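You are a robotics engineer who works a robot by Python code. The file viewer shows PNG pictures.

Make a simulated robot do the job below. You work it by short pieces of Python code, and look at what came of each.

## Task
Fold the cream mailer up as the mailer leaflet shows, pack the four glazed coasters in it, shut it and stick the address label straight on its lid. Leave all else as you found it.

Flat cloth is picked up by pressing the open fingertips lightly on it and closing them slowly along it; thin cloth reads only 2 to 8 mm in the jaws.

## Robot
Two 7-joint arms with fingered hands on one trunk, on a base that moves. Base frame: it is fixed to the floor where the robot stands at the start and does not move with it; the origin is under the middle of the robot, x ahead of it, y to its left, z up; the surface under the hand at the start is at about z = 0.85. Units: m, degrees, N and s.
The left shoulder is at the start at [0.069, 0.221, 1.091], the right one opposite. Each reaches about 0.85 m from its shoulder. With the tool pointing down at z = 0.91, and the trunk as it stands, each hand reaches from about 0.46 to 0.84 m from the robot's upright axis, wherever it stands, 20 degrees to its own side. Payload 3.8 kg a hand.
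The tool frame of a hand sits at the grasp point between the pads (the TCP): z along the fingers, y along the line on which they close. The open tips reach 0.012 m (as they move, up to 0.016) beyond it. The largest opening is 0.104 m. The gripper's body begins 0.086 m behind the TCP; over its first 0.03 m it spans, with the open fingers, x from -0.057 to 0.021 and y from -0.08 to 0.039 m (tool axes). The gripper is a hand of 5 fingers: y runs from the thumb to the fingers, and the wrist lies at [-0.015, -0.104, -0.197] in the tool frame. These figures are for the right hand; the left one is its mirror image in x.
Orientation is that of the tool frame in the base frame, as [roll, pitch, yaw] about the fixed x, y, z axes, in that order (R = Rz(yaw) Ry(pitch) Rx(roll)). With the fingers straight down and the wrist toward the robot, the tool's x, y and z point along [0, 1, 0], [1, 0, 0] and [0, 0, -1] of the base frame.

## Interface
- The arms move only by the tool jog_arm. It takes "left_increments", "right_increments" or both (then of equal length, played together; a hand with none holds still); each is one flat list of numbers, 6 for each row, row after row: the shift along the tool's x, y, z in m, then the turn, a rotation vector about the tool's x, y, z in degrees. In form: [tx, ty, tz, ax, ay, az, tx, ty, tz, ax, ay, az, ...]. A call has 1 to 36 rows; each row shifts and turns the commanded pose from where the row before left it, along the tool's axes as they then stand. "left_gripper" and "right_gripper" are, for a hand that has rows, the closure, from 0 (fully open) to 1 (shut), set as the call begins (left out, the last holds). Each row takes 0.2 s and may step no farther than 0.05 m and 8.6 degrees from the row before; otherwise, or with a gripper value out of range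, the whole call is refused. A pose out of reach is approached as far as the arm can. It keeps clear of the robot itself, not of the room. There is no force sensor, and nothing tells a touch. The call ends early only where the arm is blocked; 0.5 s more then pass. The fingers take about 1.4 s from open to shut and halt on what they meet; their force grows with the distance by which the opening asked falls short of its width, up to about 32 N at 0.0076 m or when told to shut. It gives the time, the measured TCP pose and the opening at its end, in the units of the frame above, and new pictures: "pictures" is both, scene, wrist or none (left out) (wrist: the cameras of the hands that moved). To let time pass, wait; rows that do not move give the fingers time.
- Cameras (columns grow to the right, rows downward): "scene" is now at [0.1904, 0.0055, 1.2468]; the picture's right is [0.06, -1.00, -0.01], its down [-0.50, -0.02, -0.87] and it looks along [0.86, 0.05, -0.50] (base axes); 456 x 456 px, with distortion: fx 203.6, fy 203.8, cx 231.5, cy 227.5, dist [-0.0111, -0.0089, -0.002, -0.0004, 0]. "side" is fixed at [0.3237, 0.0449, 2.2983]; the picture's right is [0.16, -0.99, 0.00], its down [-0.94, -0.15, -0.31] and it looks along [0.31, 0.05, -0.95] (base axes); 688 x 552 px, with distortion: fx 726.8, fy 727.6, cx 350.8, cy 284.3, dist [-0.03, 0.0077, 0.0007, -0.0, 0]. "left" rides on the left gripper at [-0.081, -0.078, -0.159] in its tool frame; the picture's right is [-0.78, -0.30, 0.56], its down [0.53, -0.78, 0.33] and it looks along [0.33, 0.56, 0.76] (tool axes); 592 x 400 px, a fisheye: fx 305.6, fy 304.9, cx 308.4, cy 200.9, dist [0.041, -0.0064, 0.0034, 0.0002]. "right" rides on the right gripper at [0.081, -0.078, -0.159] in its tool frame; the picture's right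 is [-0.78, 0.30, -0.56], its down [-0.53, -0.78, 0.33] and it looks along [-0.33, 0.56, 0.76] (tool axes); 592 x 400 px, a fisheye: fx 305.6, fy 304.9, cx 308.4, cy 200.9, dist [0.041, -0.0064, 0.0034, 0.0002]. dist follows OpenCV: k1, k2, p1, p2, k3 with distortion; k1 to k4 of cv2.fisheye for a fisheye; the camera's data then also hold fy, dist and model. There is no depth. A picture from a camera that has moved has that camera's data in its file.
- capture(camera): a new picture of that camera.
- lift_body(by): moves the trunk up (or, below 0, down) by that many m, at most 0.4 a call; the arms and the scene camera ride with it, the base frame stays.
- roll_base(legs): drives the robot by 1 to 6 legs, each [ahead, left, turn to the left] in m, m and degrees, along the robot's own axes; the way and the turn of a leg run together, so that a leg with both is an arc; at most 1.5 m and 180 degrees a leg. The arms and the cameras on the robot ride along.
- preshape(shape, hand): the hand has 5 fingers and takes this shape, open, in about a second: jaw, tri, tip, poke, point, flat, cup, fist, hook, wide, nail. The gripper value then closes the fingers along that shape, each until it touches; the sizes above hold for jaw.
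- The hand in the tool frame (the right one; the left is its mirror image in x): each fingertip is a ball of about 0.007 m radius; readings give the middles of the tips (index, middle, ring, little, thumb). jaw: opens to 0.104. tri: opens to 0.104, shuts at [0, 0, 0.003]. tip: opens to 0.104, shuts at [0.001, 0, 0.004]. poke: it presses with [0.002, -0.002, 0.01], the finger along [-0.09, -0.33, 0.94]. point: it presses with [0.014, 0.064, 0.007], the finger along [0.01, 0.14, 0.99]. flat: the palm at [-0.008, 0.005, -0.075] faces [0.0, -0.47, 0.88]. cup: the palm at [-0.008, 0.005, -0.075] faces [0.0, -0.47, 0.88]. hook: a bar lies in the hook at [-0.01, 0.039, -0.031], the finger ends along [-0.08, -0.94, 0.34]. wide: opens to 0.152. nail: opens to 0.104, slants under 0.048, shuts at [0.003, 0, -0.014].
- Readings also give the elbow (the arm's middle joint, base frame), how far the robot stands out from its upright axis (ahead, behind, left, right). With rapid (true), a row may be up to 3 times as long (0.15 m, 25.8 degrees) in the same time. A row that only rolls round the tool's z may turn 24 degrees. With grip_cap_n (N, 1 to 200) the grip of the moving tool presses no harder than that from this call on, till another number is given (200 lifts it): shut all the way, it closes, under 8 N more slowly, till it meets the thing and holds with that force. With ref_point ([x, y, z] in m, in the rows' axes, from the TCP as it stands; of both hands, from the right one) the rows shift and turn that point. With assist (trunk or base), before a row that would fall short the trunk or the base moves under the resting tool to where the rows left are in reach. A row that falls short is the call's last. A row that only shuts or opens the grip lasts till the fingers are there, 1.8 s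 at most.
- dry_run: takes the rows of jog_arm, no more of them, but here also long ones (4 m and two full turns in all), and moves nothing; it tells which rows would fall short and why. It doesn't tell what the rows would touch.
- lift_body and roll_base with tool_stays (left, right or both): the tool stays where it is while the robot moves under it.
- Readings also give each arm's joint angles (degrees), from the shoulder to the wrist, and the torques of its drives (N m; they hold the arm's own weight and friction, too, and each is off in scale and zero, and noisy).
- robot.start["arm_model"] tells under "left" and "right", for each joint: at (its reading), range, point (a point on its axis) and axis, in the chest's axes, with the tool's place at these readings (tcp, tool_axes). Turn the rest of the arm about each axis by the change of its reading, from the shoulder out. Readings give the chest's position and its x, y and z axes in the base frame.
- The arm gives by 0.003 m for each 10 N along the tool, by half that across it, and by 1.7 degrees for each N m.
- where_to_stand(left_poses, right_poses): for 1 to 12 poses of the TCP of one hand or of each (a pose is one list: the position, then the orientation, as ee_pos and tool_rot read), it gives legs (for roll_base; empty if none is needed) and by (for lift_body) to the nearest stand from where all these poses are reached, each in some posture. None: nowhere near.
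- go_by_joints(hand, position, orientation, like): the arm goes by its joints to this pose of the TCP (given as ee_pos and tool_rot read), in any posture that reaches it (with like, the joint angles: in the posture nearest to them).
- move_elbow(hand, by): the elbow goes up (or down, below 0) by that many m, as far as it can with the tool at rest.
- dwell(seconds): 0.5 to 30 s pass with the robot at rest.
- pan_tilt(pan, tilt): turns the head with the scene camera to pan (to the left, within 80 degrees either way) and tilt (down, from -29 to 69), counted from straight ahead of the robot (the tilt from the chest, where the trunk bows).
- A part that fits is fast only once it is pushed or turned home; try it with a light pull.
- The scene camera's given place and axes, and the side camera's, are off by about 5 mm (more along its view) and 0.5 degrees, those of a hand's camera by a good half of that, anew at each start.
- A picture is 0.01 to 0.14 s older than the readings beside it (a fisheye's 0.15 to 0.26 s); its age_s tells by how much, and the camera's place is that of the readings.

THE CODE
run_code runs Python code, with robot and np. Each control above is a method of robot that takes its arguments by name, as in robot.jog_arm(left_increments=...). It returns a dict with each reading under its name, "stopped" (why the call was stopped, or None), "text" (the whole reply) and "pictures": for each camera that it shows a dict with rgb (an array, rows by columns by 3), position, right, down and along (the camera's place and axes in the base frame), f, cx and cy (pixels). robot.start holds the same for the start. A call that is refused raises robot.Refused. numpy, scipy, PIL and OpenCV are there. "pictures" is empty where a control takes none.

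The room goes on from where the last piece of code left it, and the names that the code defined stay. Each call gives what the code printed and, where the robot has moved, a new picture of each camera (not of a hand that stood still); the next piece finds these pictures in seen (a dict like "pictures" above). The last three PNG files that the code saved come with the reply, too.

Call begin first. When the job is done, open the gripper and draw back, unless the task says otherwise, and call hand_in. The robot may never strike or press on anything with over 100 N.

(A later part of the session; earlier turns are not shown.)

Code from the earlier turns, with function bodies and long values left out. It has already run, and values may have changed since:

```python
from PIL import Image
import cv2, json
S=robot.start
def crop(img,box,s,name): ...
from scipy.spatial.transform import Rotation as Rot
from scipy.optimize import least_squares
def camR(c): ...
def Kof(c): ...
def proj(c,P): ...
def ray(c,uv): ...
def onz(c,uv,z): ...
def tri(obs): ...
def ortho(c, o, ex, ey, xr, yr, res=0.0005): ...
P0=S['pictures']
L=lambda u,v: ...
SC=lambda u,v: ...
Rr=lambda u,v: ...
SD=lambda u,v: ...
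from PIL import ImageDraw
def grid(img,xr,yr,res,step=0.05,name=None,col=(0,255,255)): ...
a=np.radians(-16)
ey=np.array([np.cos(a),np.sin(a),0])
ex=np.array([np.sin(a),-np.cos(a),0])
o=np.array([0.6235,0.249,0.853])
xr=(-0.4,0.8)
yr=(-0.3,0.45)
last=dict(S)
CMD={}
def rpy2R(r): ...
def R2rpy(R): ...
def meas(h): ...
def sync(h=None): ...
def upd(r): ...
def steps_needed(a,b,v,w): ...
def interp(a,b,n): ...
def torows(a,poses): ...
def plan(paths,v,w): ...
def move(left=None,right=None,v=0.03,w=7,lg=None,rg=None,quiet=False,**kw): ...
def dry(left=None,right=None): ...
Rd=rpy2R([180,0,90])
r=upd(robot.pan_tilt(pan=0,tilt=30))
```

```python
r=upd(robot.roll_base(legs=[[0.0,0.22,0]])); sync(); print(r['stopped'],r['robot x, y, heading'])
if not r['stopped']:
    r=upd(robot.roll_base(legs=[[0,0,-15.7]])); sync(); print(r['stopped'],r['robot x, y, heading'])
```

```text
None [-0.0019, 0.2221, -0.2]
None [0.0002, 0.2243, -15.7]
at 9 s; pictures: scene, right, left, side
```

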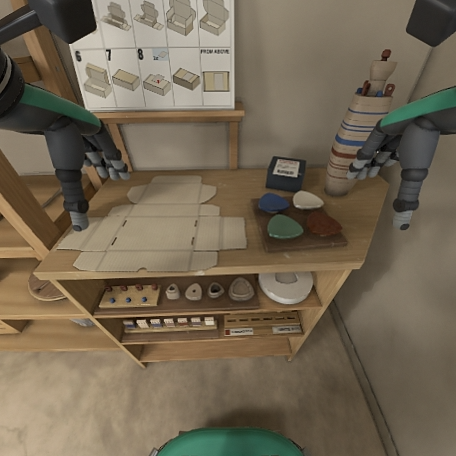

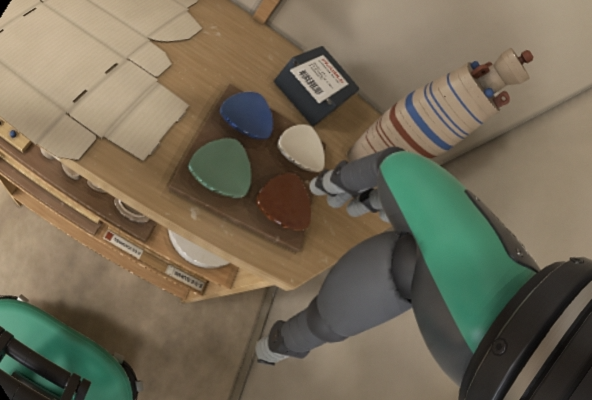

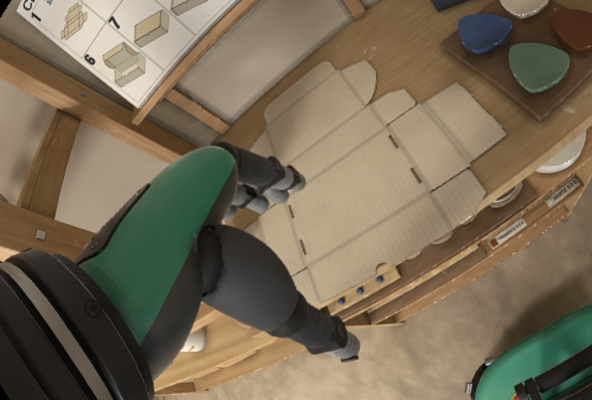

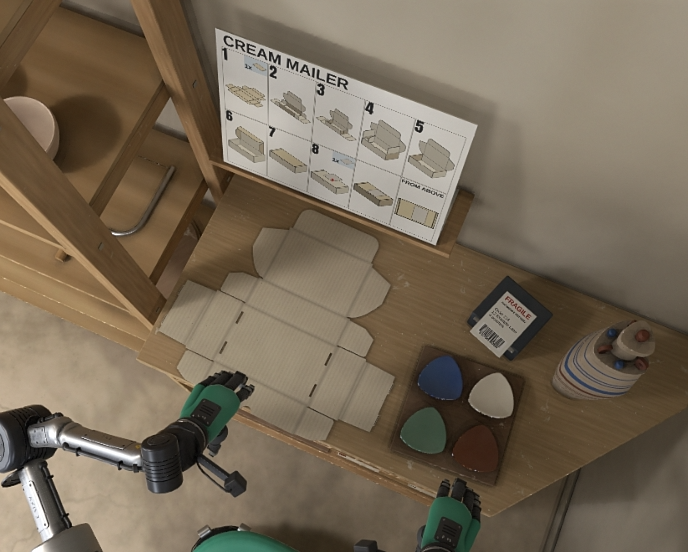

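```python
WO=np.array([0.6235,0.249,0.85]); WR=np.c_[ex,ey,[0,0,1]]
def W(x,y=None,z=None):
    p=np.array([x,y,z] if y is not None else x,float); return WO+p@WR.T/1000
def toW(P): return (np.array(P)-WO)@WR*1000
for nm,a_,b_ in [('TL',(128,59),(215.5,28)),('TR',(262,50),(477,125)),('BR',(252,168),(436,245)),('BL',(135,162),(224,162)),('ledgeR',(266,179),(449,256))]:
    p,e=tri([(P0['scene'],a_),(P0['side'],b_)]); print(nm,toW(p),e)
r=upd(robot.roll_base(legs=[[0.02,0.13,0]])); sync(); print(r['stopped'],r['robot x, y, heading'])
print(toW([*r['robot x, y, heading'][:2],0.85]),toW(r['left_ee_pos']),toW(r['right_ee_pos']),toW(r['left_elbow']))
```

```text
TL [-211.6837  313.6411  541.3961] [0.007750883266221063, 0.007750883266220965]
TR [206.2274 335.8758 534.3746] [0.0036848074852804218, 0.0036848074852803866]
BR [209.4888 259.9267 243.166 ] [0.004045737643275105, 0.004045737643275108]
BL [-212.4489  242.135   239.7181] [0.005859016258582762, 0.00585901625858273]
ledgeR [245.325  265.4151 210.827 ] [0.003930795579499304, 0.003930795579499412]
None [0.0566, 0.3427, -16.0]
[  66.1886 -570.7665    0.    ] [-100.2922 -153.0741  232.4   ] [ 269.5506 -152.4057  229.9   ] [-390.8338 -329.8045  258.4   ]
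at 10 s; pictures: scene, right, left, side
```

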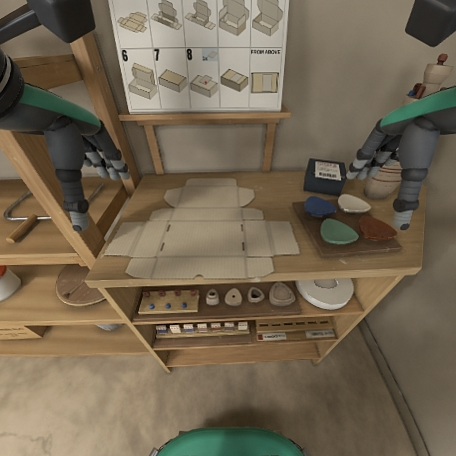

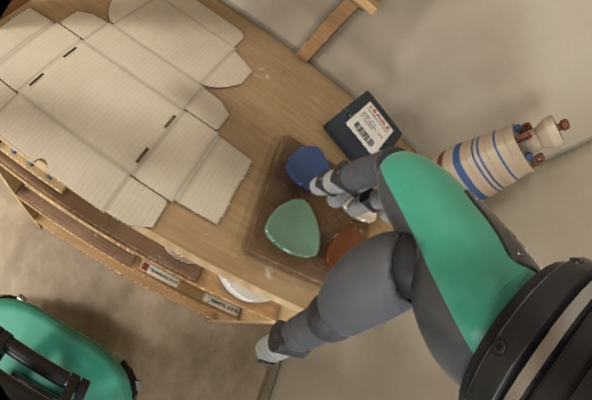

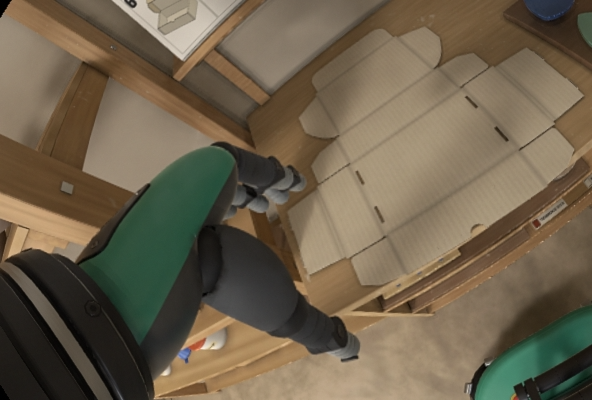

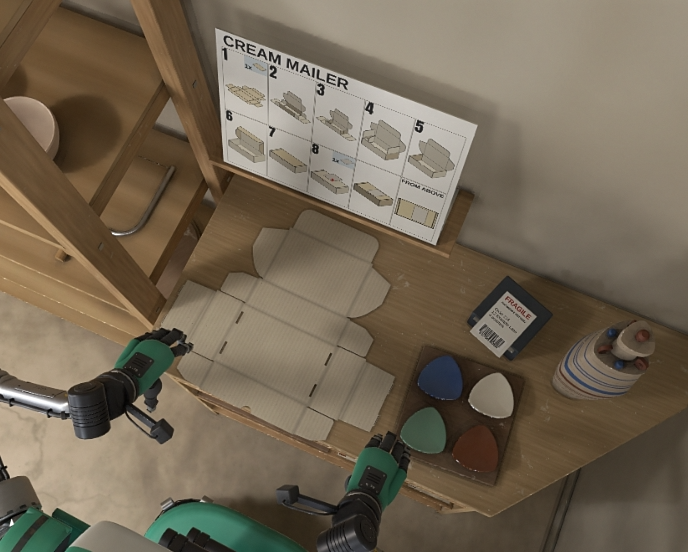

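```python
def Rx(d): return Rot.from_euler('x',d,degrees=True).as_matrix()
def Ry(d): return Rot.from_euler('y',d,degrees=True).as_matrix()
def Rz(d): return Rot.from_euler('z',d,degrees=True).as_matrix()
D0=np.array([[-1,0,0],[0,1,0],[0,0,-1.]])  # tool down, wrist toward robot, in W
def ori(yaw=0,pitch=0,roll=0):
    # pitch>0: fingers point forward; roll>0: fingers point left (before yaw); yaw>0: ccw from above
    return Rz(yaw)@Ry(roll)@Rx(pitch)@D0
def pose(p,Rw): return (W(p),WR@Rw)
def wpose(h):
    p,R=meas(h); return toW(p),WR.T@R
def cpose(h):
    p,R=CMD[h]; return toW(p),WR.T@R
CAMT={'right':np.array([81,-78,-159.]),'left':np.array([-81,-78,-159.])}
def campose(h,c,Rw): return pose(np.array(c)-Rw@CAMT[h],Rw)
Rw=ori(-25,55,0); p=campose('right',[40,20,400],Rw); print(toW(p[0]))
dry(right=p)
```

```text
[187.3624 144.3574 372.6952]
every row is in reach
right fingertips at the last pose, as now bent (base frame): [[0.744, 0.013, 1.269], [0.734, -0.001, 1.269], [0.72, -0.012, 1.271], [0.698, -0.012, 1.281], [0.688, 0.052, 1.173]]
at 10 s; pictures: scene, side
```

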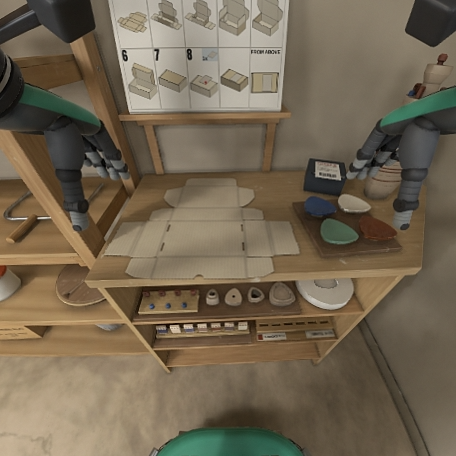

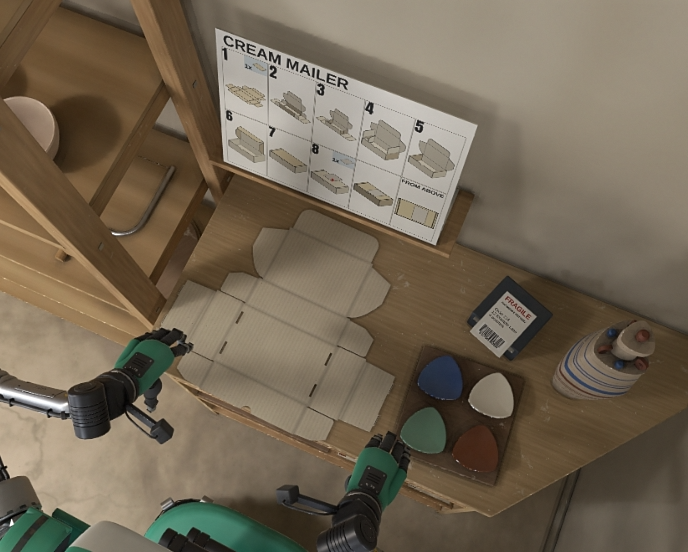

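```python
def cap(n): 
    r=robot.capture(camera=n); return r['pictures'][n]
p=campose('right',[20,60,410],ori(-20,50,0)); print(toW(p[0]))
move(right=p); robot.dwell(seconds=0.5)
c=cap('right')
TL=W(-212,318,540);BL=W(-212,248,240);BR=W(209,256,242)
e1=(BR-BL)/np.linalg.norm(BR-BL); e2=(TL-BL)/np.linalg.norm(TL-BL)
Image.fromarray(ortho(c,BL,e1,e2,(-0.02,0.44),(-0.02,0.33),0.0003)).save('a.png')
```

```text
[154.9215 193.8657 367.5482]
right err mm [1.1 0.8 0.1] deg [-0.3 -0.   0.2] w 0.1038 q [110.6, 13.1, -72.5, 66.4, 8.6, -76.6, 67.3]
at 14 s; pictures: scene, right, left, side, a.png
```

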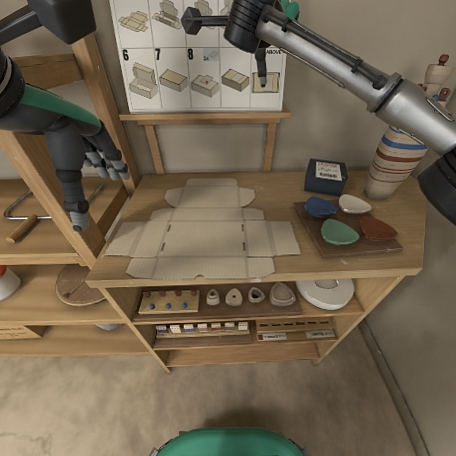

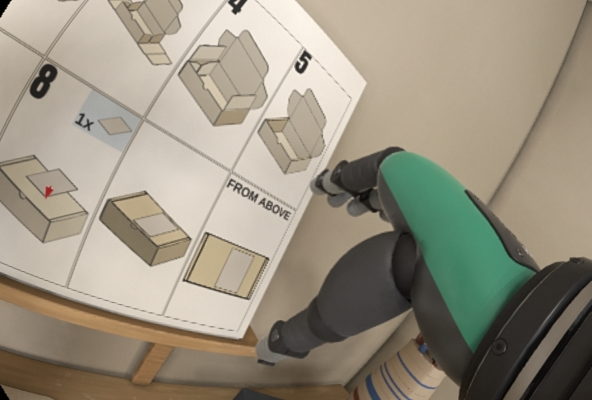

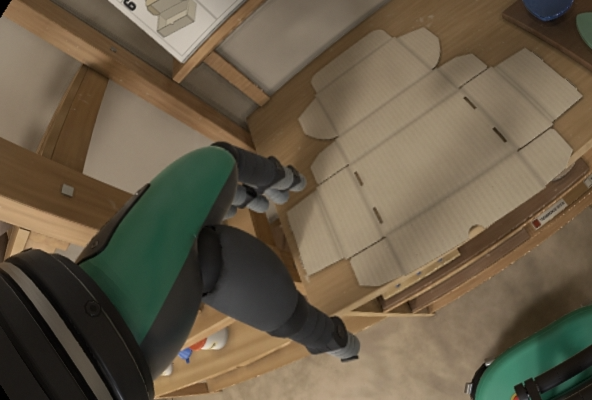

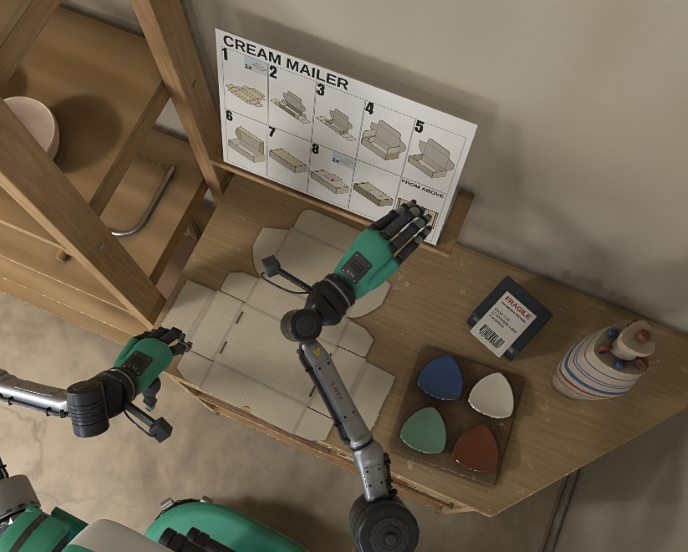

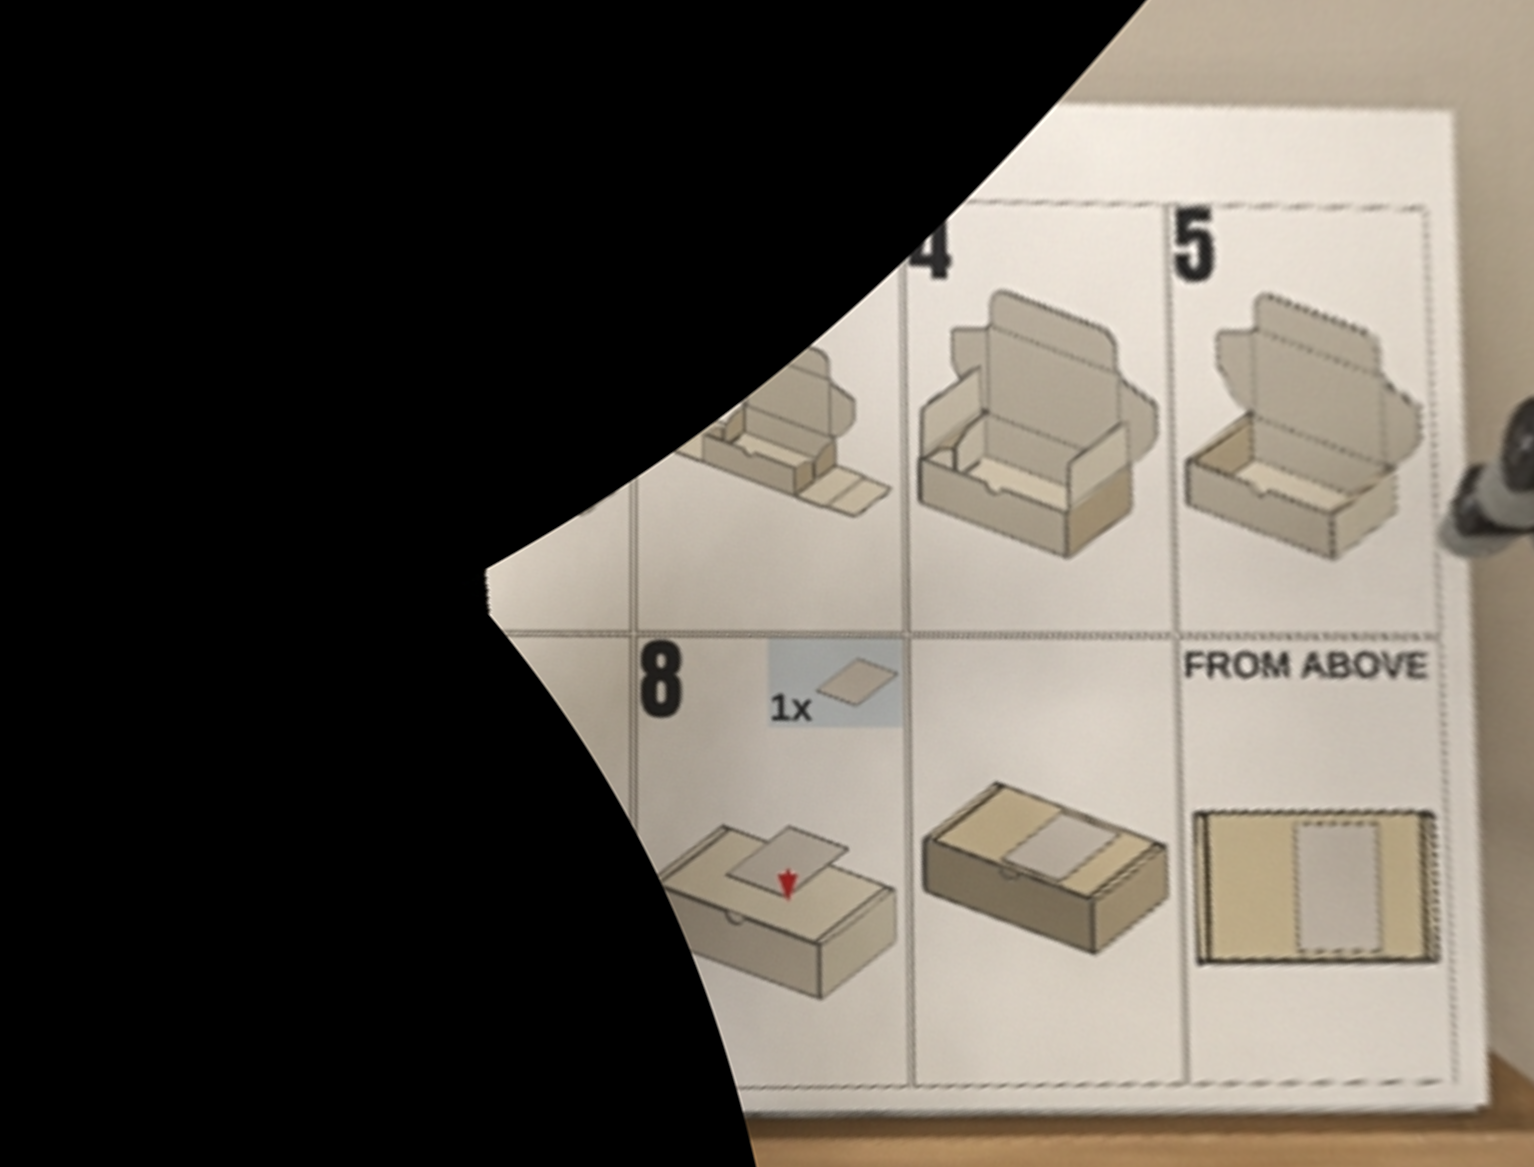

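```python
move(left=pose([-160,-200,180],ori(0,0,0)))
p=campose('right',[-40,40,410],ori(15,50,0)); print(toW(p[0]))
move(right=p); robot.dwell(seconds=0.5)
c=cap('right')
Image.fromarray(ortho(c,BL,e1,e2,(-0.02,0.32),(-0.02,0.33),0.0003)).save('a.png')
```

```text
left err mm [ 4.5 -6.3  5.9] deg [ 0.   0.4 -0. ] w 0.1034 q [92.4, 80.8, -45.2, 143.8, 85.3, -94.7, 60.1]
[ -6.261  227.0442 367.5482]
right err mm [ 3.1  3.2 -4.6] deg [-0.2  0.   0.1] w 0.1038 q [109.2, -0.9, -66.8, 44.4, 25.1, -38.0, 48.3]
at 18 s; pictures: scene, right, left, side, a.png
```

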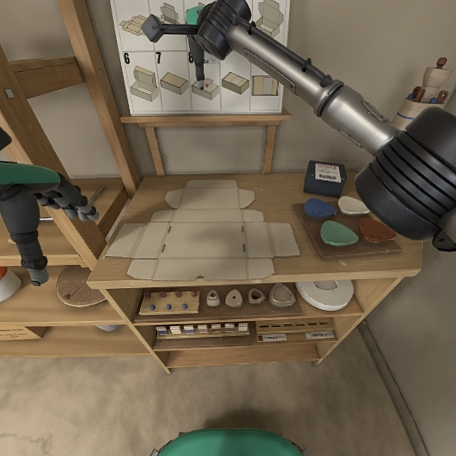

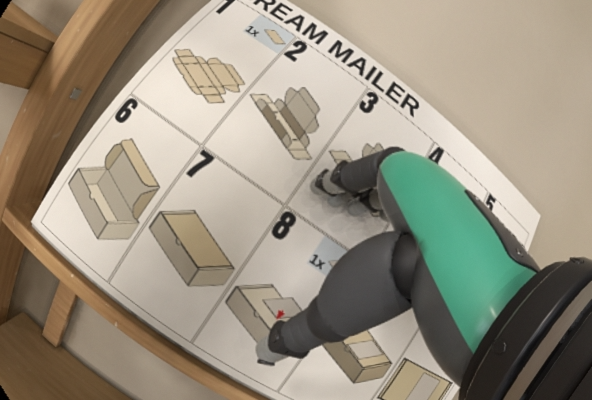

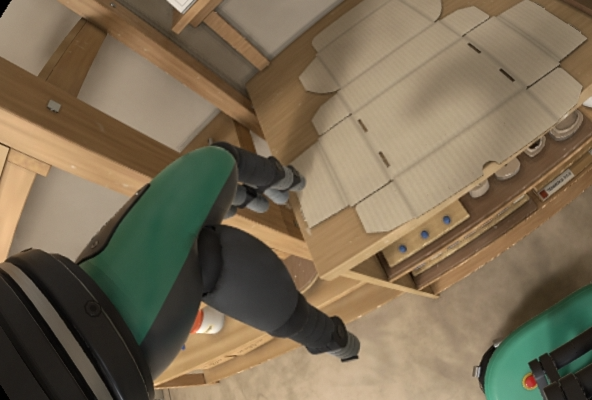

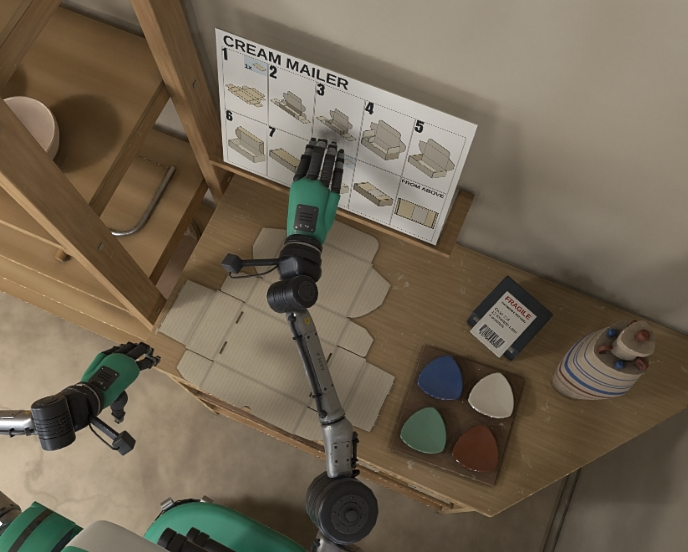

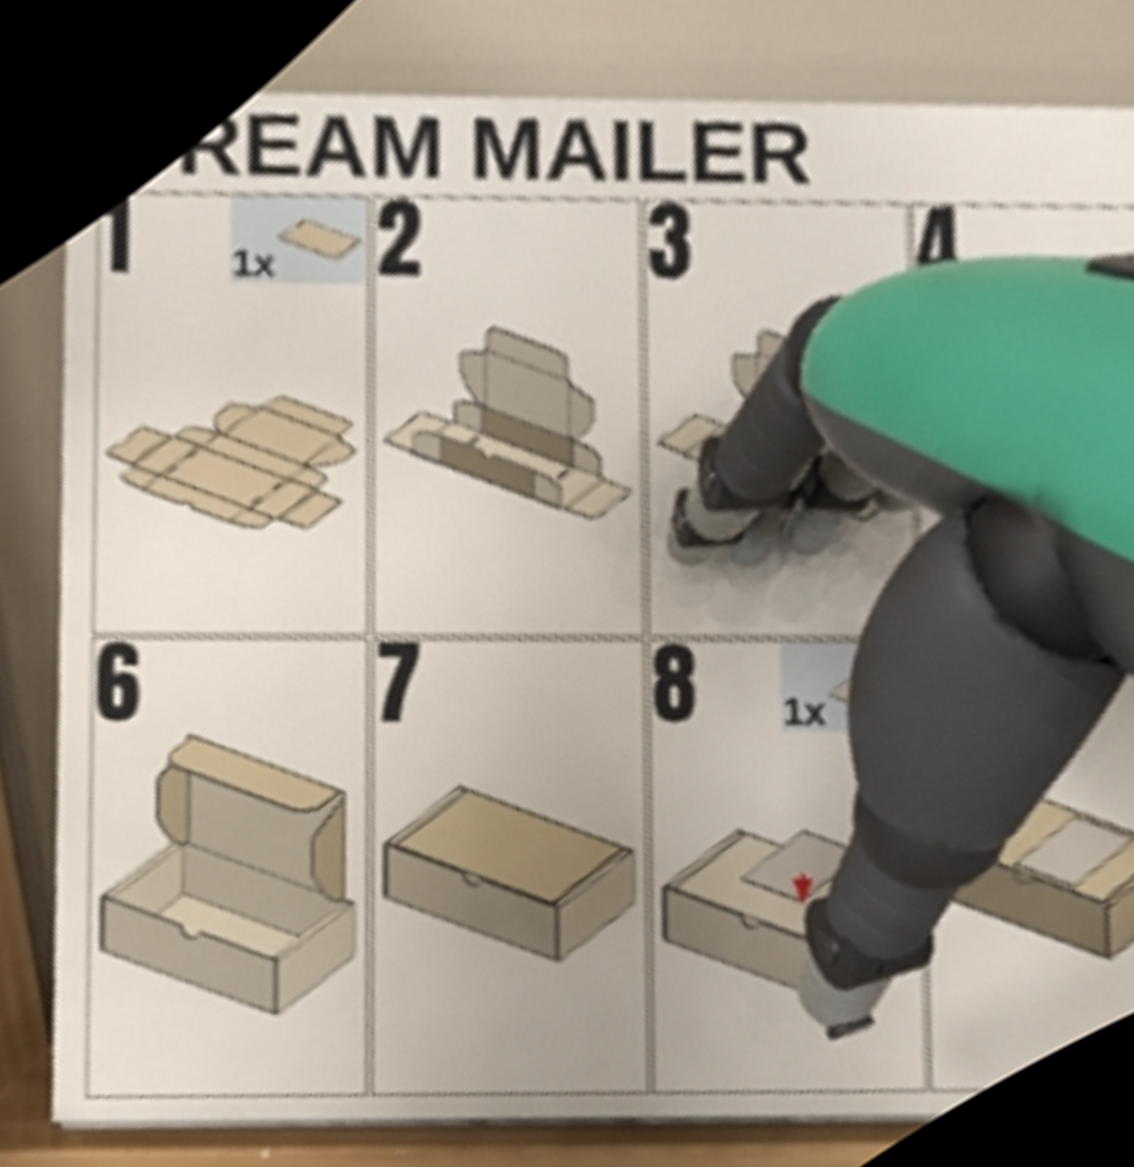

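```python
move(right=pose([100,0,300],ori(0,30,0)))
VIEWS=[]
def shot(n):
    c=cap(n); VIEWS.append((n,c)); return c
for p,o_ in [([60,20,110],(0,10,0)),([120,-20,60],(30,20,0)),([60,60,60],(-20,0,0)),([-20,20,80],(10,0,-15)),([140,60,120],(50,0,10)),([100,-40,160],(0,10,0))]:
    move(right=pose(p,ori(*o_))); robot.dwell(seconds=0.6); shot('right')
move(right=pose([280,-120,200],ori(0,10,0)))
ims=[Image.fromarray(c['rgb']) for n,c in VIEWS]
m=Image.new('RGB',(592*3,800))
for i,im in enumerate(ims): m.paste(im,(592*(i%3),400*(i//3)))
m.save('a.png')
```

```text
right err mm [4.8 4.2 1. ] deg [ 0.  -0.3 -0. ] w 0.1038 q [107.6, 28.9, -65.3, 110.5, 37.8, -95.3, 66.7]
right err mm [-0.2  0.1 -3.5] deg [-0.3  0.2 -0. ] w 0.1038 q [93.0, 23.0, -73.7, 100.2, 39.1, -89.4, 69.6]
right err mm [ 1.6 -0.4 -0.6] deg [-0.  -0.2  0.1] w 0.1038 q [81.3, 52.8, -73.9, 121.3, 40.1, -51.9, 48.2]
right err mm [ 3.1  3.  -0.4] deg [0.  0.2 0.2] w 0.1038 q [91.1, 9.6, -72.7, 75.2, 39.0, -95.1, 76.7]
right err mm [1.  0.3 1.4] deg [-0.2  0.   0.2] w 0.1038 q [97.1, 0.7, -78.3, 75.0, 43.0, -92.6, 53.4]
right err mm [ 2.1  1.3 -1.3] deg [-0.3  0.1  0.1] w 0.1038 q [89.8, 28.1, -56.5, 70.0, 86.5, -77.6, -10.5]
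right err mm [ 0.9 -0.5  0.2] deg [0.  0.1 0. ] w 0.1038 q [94.7, 31.4, -66.5, 115.6, 45.6, -99.3, 70.6]
right err mm [0.4 1.2 0.1] deg [-0.1 -0.1  0.3] w 0.1038 q [88.1, 72.4, -45.9, 137.9, 68.4, -91.2, 58.3]
at 37 s; pictures: scene, right, side, a.png
```

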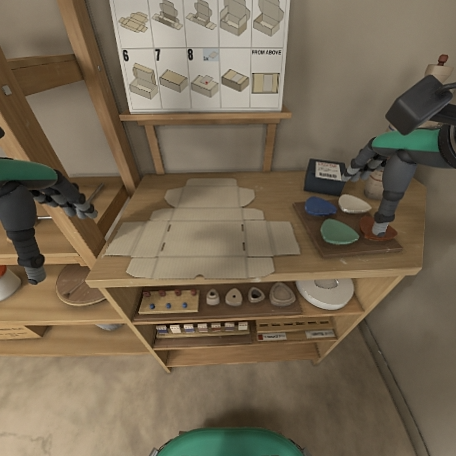

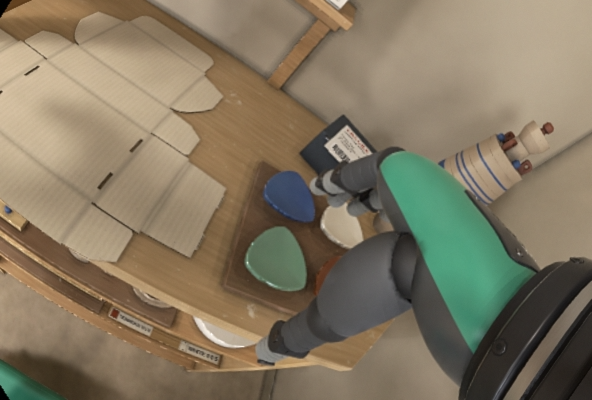

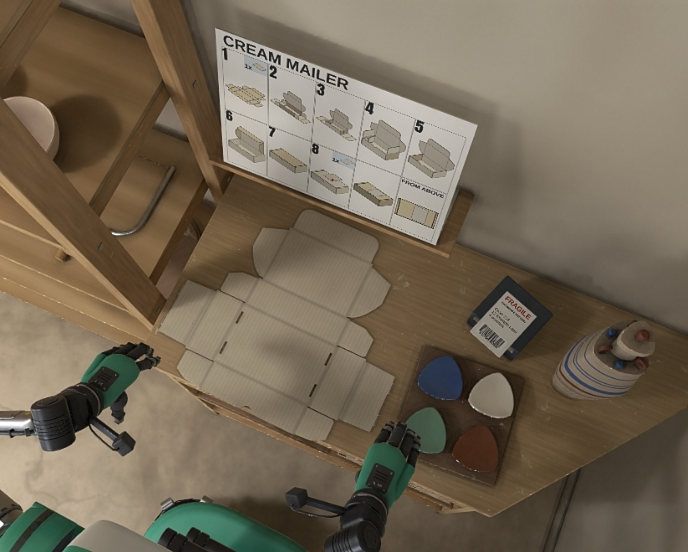

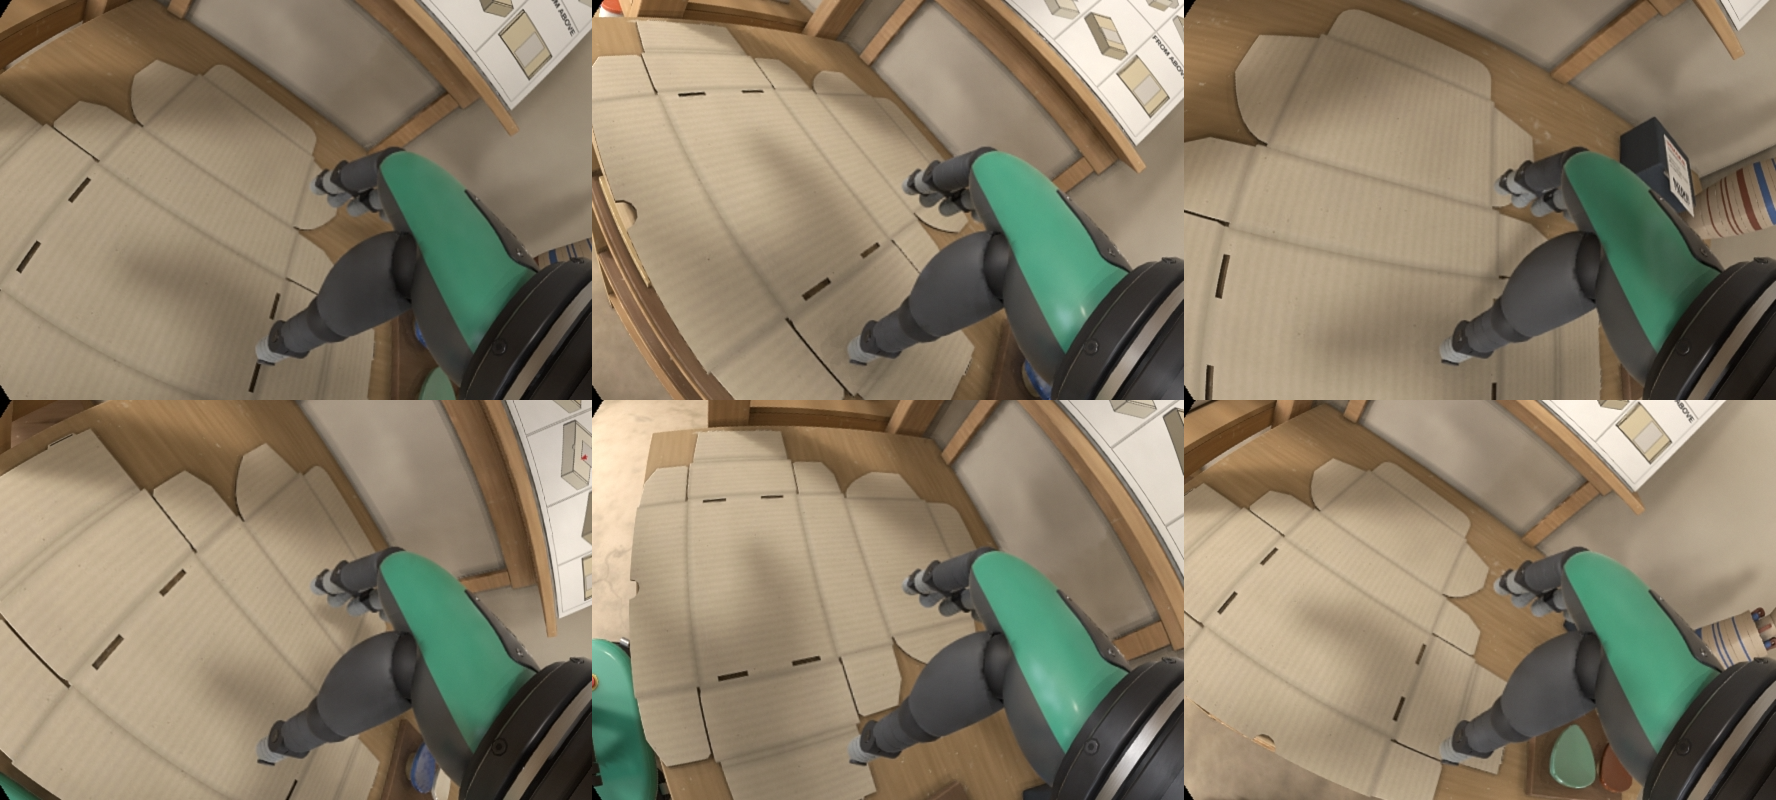

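```python
print(robot.dwell(seconds=0.5)['text'])
move(left=pose([-100,-150,170],ori(0,10,0)))
for p,o_ in [([-50,20,110],(0,10,0)),([-80,-20,60],(-25,20,0)),([-40,60,60],(20,0,0)),([20,20,80],(-10,0,15)),([-30,40,120],(-30,0,-5)),([-80,-40,160],(0,10,0))]:
    move(left=pose(p,ori(*o_))); r=upd(robot.dwell(seconds=0.6)); print(toW(r['left_ee_pos'])-p,toW(r['left_elbow'])); shot('left')
move(left=pose([-140,-170,200],ori(0,10,0)))
robot.dwell(seconds=0.6); shot('side'); shot('scene'); shot('left'); shot('right')
ims=[Image.fromarray(c['rgb']) for n,c in VIEWS[6:12]]
m=Image.new('RGB',(592*3,800))
for i,im in enumerate(ims): m.paste(im,(592*(i%3),400*(i//3)))
m.save('a.png')
```

```text
t: 37.3
left_ee_pos: [0.4796, 0.4514, 1.0359]
left_tool_rot: [-179.8, 0.0, 74.1]
left_width: 0.1034
left_shape: jaw
left_fingertips: [[-0.0063, 0.0581, 0.0032], [0.0111, 0.0589, 0.0041], [0.0282, 0.0596, -0.0004], [0.0432, 0.0568, -0.0185], [-0.0004, -0.0597, 0.0016]]
left_joint angles: [92.4, 80.6, -45.3, 143.8, 85.2, -94.9, 60.2]
left_joint torques: [7.74, 1.06, 2.73, -0.5, -0.54, 0.26, -0.15]
left_elbow: [0.3304, 0.7909, 1.0988]
right_ee_pos: [0.4314, 0.0138, 1.0496]
right_tool_rot: [170.1, 0.1, 74.2]
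right_width: 0.1038
right_shape: jaw
right_fingertips: [[0.0056, 0.0581, 0.0029], [-0.0106, 0.0599, 0.0038], [-0.0282, 0.0588, 0.0], [-0.0428, 0.0571, -0.0187], [0.0003, -0.0589, 0.0025]]
right_joint angles: [88.1, 72.4, -46.0, 137.8, 68.4, -91.3, 58.3]
right_joint torques: [9.97, 1.23, 5.86, -1.38, -0.91, 0.54, 0.01]
right_elbow: [0.0929, -0.1799, 1.0876]
trunk travel left (down, up): [-0.175, 0.281]
robot x, y, heading: [0.0567, 0.3429, -16.0]
stands out: [0.524, 0.364, 0.575, 0.565]
chest position: [0.0837, 0.336, 1.1003]
chest axes: [[0.9409, -0.2694, -0.2053], [0.2753, 0.9614, 0.0], [0.1974, -0.0566, 0.9787]]
head pan, tilt: [0.0, 30.0]
left err mm [ 8.1 -4.7  3.3] deg [0.2 0.2 0.1] w 0.1034 q [90.8, 64.5, -53.0, 143.0, 63.0, -96.9, 69.0]
left err mm [ 7.5 -5.5  3. ] deg [0.2 0.4 0. ] w 0.1034 q [88.8, 42.3, -66.8, 108.9, 44.2, -83.7, 59.9]
[1.7327 7.5635 4.8   ] [-332.6054 -273.4723  198.3   ]
left err mm [ 7.  -6.6  5.9] deg [0.2 0.6 0.1] w 0.1034 q [75.1, 65.2, -65.3, 122.8, 47.3, -48.5, 41.5]
[4.1192 8.5405 6.1   ] [-408.5301 -368.5845  187.3   ]
left err mm [ 7.3 -4.8  4.5] deg [-0.2  0.6 -0. ] w 0.1034 q [88.4, 27.5, -68.8, 87.3, 41.9, -93.0, 70.6]
[2.573  8.1227 4.3   ] [-264.9506 -235.1392  187.7   ]
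left err mm [ 6.8 -4.9  3.7] deg [-0.2  0.  -0.1] w 0.1034 q [93.7, 23.8, -74.6, 94.0, 45.0, -91.6, 48.4]
[3.0085 8.2358 3.6   ] [-248.1595 -226.5793  211.9   ]
left err mm [ 6.4 -5.2  4.8] deg [0.  0.1 0.1] w 0.1034 q [88.4, 36.8, -58.8, 88.7, 71.8, -75.7, 17.9]
[3.2518 7.57   4.9   ] [-310.4658 -255.9927  201.3   ]
left err mm [ 4.5 -6.2  5.2] deg [-0.5  0.   0.3] w 0.1034 q [90.1, 51.2, -59.4, 122.3, 51.7, -91.3, 61.3]
[4.6623 6.3298 4.8   ] [-366.2725 -302.2677  215.6   ]
left err mm [ 8.8 -6.2  7.6] deg [-0.2  0.5  0.1] w 0.1034 q [93.6, 74.8, -45.8, 143.7, 74.8, -94.2, 63.4]
at 55 s; pictures: scene, left, side, a.png
```

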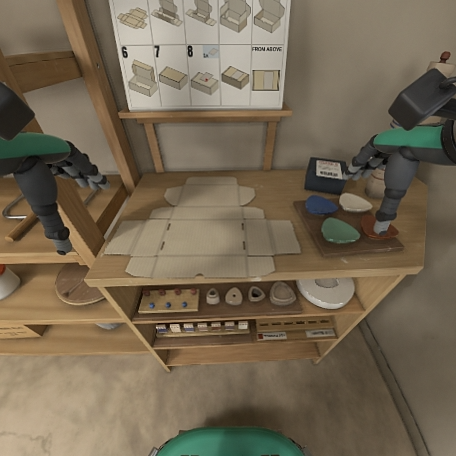

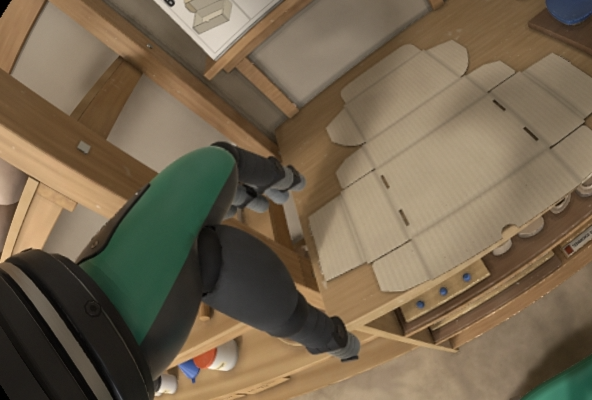

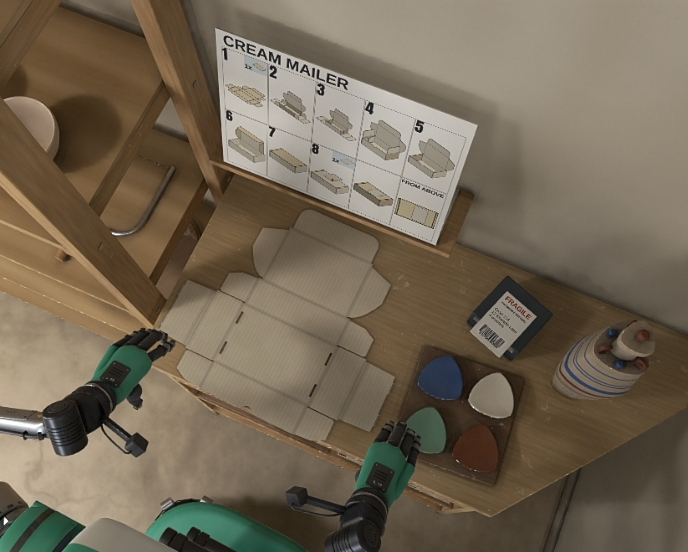

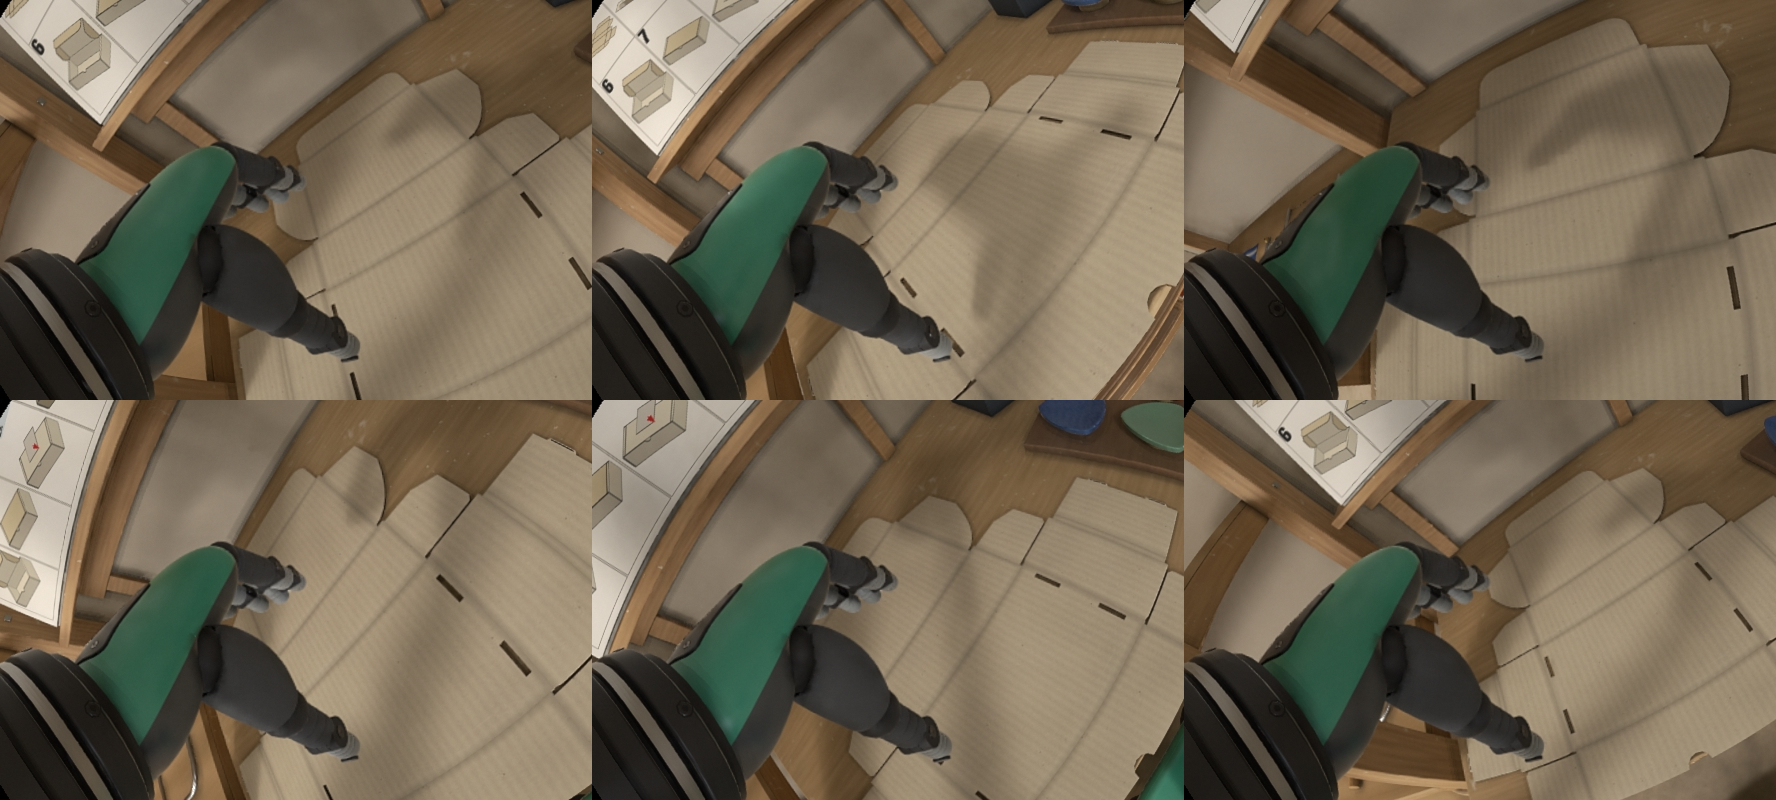

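```python
feat=np.array([(-104,38),(-104,-32),(100,38),(100,-32),(-110,71),(105,71),(-110,-67),(105,-67),(-100,133),(98,133),(-153,237),(150,237),(-97,260),(96,260),(-172,71),(169,71),(-172,-65),(169,-65),(238,63),(237,-59),(-241,64),(-2,-120),(165,115),(-169,115),(85,313),(-88,313)],float)
HM={}
def handmask(n):
    m=np.zeros((400,592),np.uint8)
    pl=np.array([(300,175),(330,152),(395,140),(470,180),(535,250),(592,250),(592,400),(455,400),(410,335),(320,362),(250,372),(250,340),(310,290),(345,245),(355,222),(320,210)]) if n=='right' else np.array([(312,170),(280,152),(220,135),(150,172),(75,245),(0,240),(0,400),(165,400),(205,315),(290,350),(365,372),(366,335),(305,285),(270,238),(270,220),(312,200)])
    cv2.fillPoly(m,[pl],255); return m
for n in ('left','right'): HM[n]=handmask(n)
def patch(c,p,half,z=3.0,res=0.5):
    im=ortho(c,W(p[0],p[1],z),ex,ey,(-half/1000,half/1000),(-half/1000,half/1000),res/1000)
    g=cv2.cvtColor(im,cv2.COLOR_RGB2GRAY).astype(np.float32)
    return np.log(g+10)
def visible(n,c,p,half):
    q=np.array([W(p[0]+a,p[1]+b,3) for a in (-half,0,half) for b in (-half,0,half)]); uv=proj(c,q)
    H,Wd=c['rgb'].shape[:2]
    if (uv<3).any() or (uv[:,0]>Wd-3).any() or (uv[:,1]>H-3).any(): return False
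    if n in HM and HM[n][uv[:,1].astype(int),uv[:,0].astype(int)].any(): return False
    return True
ref=[c for n,c in VIEWS if n=='side'][0]
OBS=[]
for vi,(n,c) in enumerate(VIEWS):
    for fi,p in enumerate(feat):
        if not visible(n,c,p,20): continue
        t=patch(ref,p,18); s=patch(c,p,32)
        s=cv2.GaussianBlur(s,(0,0),1.5)
        m=cv2.matchTemplate(s,t,cv2.TM_CCOEFF_NORMED); _,mx,_,loc=cv2.minMaxLoc(m)
        if mx<0.75: continue
        x,y=loc
        if not(0<x<m.shape[1]-1 and 0<y<m.shape[0]-1): continue
        dx=0.5*(m[y,x-1]-m[y,x+1])/(m[y,x-1]-2*m[y,x]+m[y,x+1]); dy=0.5*(m[y-1,x]-m[y+1,x])/(m[y-1,x]-2*m[y,x]+m[y+1,x])
        off=np.array([(x+dx-28)*0.5,-(y+dy-28)*0.5])
        OBS.append((vi,fi,proj(c,W(p[0]+off[0],p[1]+off[1],3))[0]))
print(len(OBS))
CAL={n:np.zeros(6) for n in ('left','right','side','scene')}
def fix(n,c,d=None):
    d=CAL[n] if d is None else d
    R=camR(c); c2=dict(c); c2['position']=c['position']+R.T@d[:3]/1000
    R2=Rot.from_rotvec(np.radians(d[3:])).as_matrix()@R
    c2['right'],c2['down'],c2['along']=R2; return c2
names=list(CAL)
def res(x):
    cal={n:x[6*i:6*i+6] for i,n in enumerate(names)}; z=x[24]; F=x[25:].reshape(-1,2)
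    cs=[fix(n,c,cal[n]) for n,c in VIEWS]
    r=[(proj(cs[vi],W(F[fi,0],F[fi,1],z))[0]-uv) for vi,fi,uv in OBS]
    pr=[x[:24]/np.tile([4,4,4,.4,.4,.4],4)*0.7,(F-feat).ravel()/50]
    return np.concatenate([np.ravel(r)]+pr)
sol=least_squares(res,np.r_[np.zeros(24),3,feat.ravel()],loss='soft_l1')
for i,n in enumerate(names): CAL[n]=sol.x[6*i:6*i+6]; print(n,CAL[n])
print('z',sol.x[24]); F=sol.x[25:].reshape(-1,2); print(np.round(F-feat,1).T)
rr=res(sol.x)[:2*len(OBS)].reshape(-1,2)
for vi in range(len(VIEWS)):
    k=[i for i,o_ in enumerate(OBS) if o_[0]==vi]; print(vi,VIEWS[vi][0],len(k),np.round(rr[k].mean(0),2),np.round(rr[k].std(0),2))
```

```text
243
left [-1.3034 -1.5436  1.5977  0.528  -0.2236 -0.0362]
right [ 3.1641 -1.3447  2.6664  0.0367  0.3004  0.1083]
side [ 0.3943  0.7835 -0.492   0.2038  0.0445  0.416 ]
scene [ 3.007  -3.7754 -0.5099  0.2824 -0.334  -0.003 ]
z 3.7522458542016475
[[ 3.5  3.9  3.6  4.1  3.4  3.1  3.8  3.8  2.8  2.3  2.3  1.7  2.1  1.9  3.3  2.9  4.1  4.2  3.2  3.5  5.5  5.4  2.8  3.   1.4  1.6]
 [-7.7 -7.5 -6.  -6.  -7.7 -6.  -7.4 -5.9 -7.6 -5.7 -8.4 -5.9 -8.  -6.7 -7.9 -5.5 -7.9 -4.9 -5.2 -4.2 -8.3 -6.4 -5.5 -7.8 -6.9 -8.3]]
0 right 11 [0.45 0.28] [0.2  0.23]
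1 right 16 [0.51 0.12] [0.29 0.34]
2 right 7 [-0.34 -0.19] [0.16 0.29]
3 right 10 [0.07 0.06] [0.26 0.23]
4 right 18 [ 0.02 -0.47] [0.18 0.14]
5 right 19 [-0.57 -0.04] [0.25 0.15]
6 left 10 [ 0.14 -0.27] [0.19 0.15]
7 left 12 [-0.69  0.71] [0.34 0.27]
8 left 7 [-0.07  0.89] [0.19 0.18]
9 left 12 [-0.2  -0.95] [0.4  0.85]
10 left 11 [ 0.74 -0.31] [0.18 0.12]
11 left 17 [-0.1   0.08] [0.13 0.2 ]
12 side 26 [0.01 0.  ] [0.2  0.13]
13 scene 24 [0.01 0.01] [0.18 0.16]
14 left 23 [0.16 0.03] [0.22 0.26]
15 right 20 [-0.08  0.23] [0.14 0.19]
at 55 s; pictures: none, as the robot has not moved
```

```python
ctr=F[:4].mean(0); ang=np.arctan2((F[2,1]+F[3,1]-F[0,1]-F[1,1]),(F[2,0]+F[3,0]-F[0,0]-F[1,0])); print(ctr,np.degrees(ang))
WO=W(ctr[0],ctr[1],0); WR=WR@Rz(np.degrees(ang)); ex=WR[:,0]; ey=WR[:,1]
print(WO,WR)
def cap(n): return fix(n,robot.capture(camera=n)['pictures'][n])
def top(c,z=3.7,xr=(-260,260),yr=(-150,330),res=0.4,name='a.png',step=50):
    xr=np.array(xr)/1000;yr=np.array(yr)/1000
    return grid(ortho(c,W(0,0,z),ex,ey,xr,yr,res/1000),xr,yr,res/1000,step/1000,name)
top(fix(*VIEWS[4]),xr=(-20,260),yr=(-140,140),res=0.25,step=20,name='a.png')
top(fix(*VIEWS[10]),xr=(-20,260),yr=(50,330),res=0.25,step=20,name='b.png')
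crop(VIEWS[3][1]['rgb'],(0,0,300,300),4,'c.png')
```

```text
[ 1.7812 -3.7981] 0.4360221248489624
[0.6194 0.2483 0.85  ] [[-0.2683  0.9633  0.    ]
 [-0.9633 -0.2683  0.    ]
 [ 0.      0.      1.    ]]
at 55 s; pictures: a.png, b.png, c.png
```

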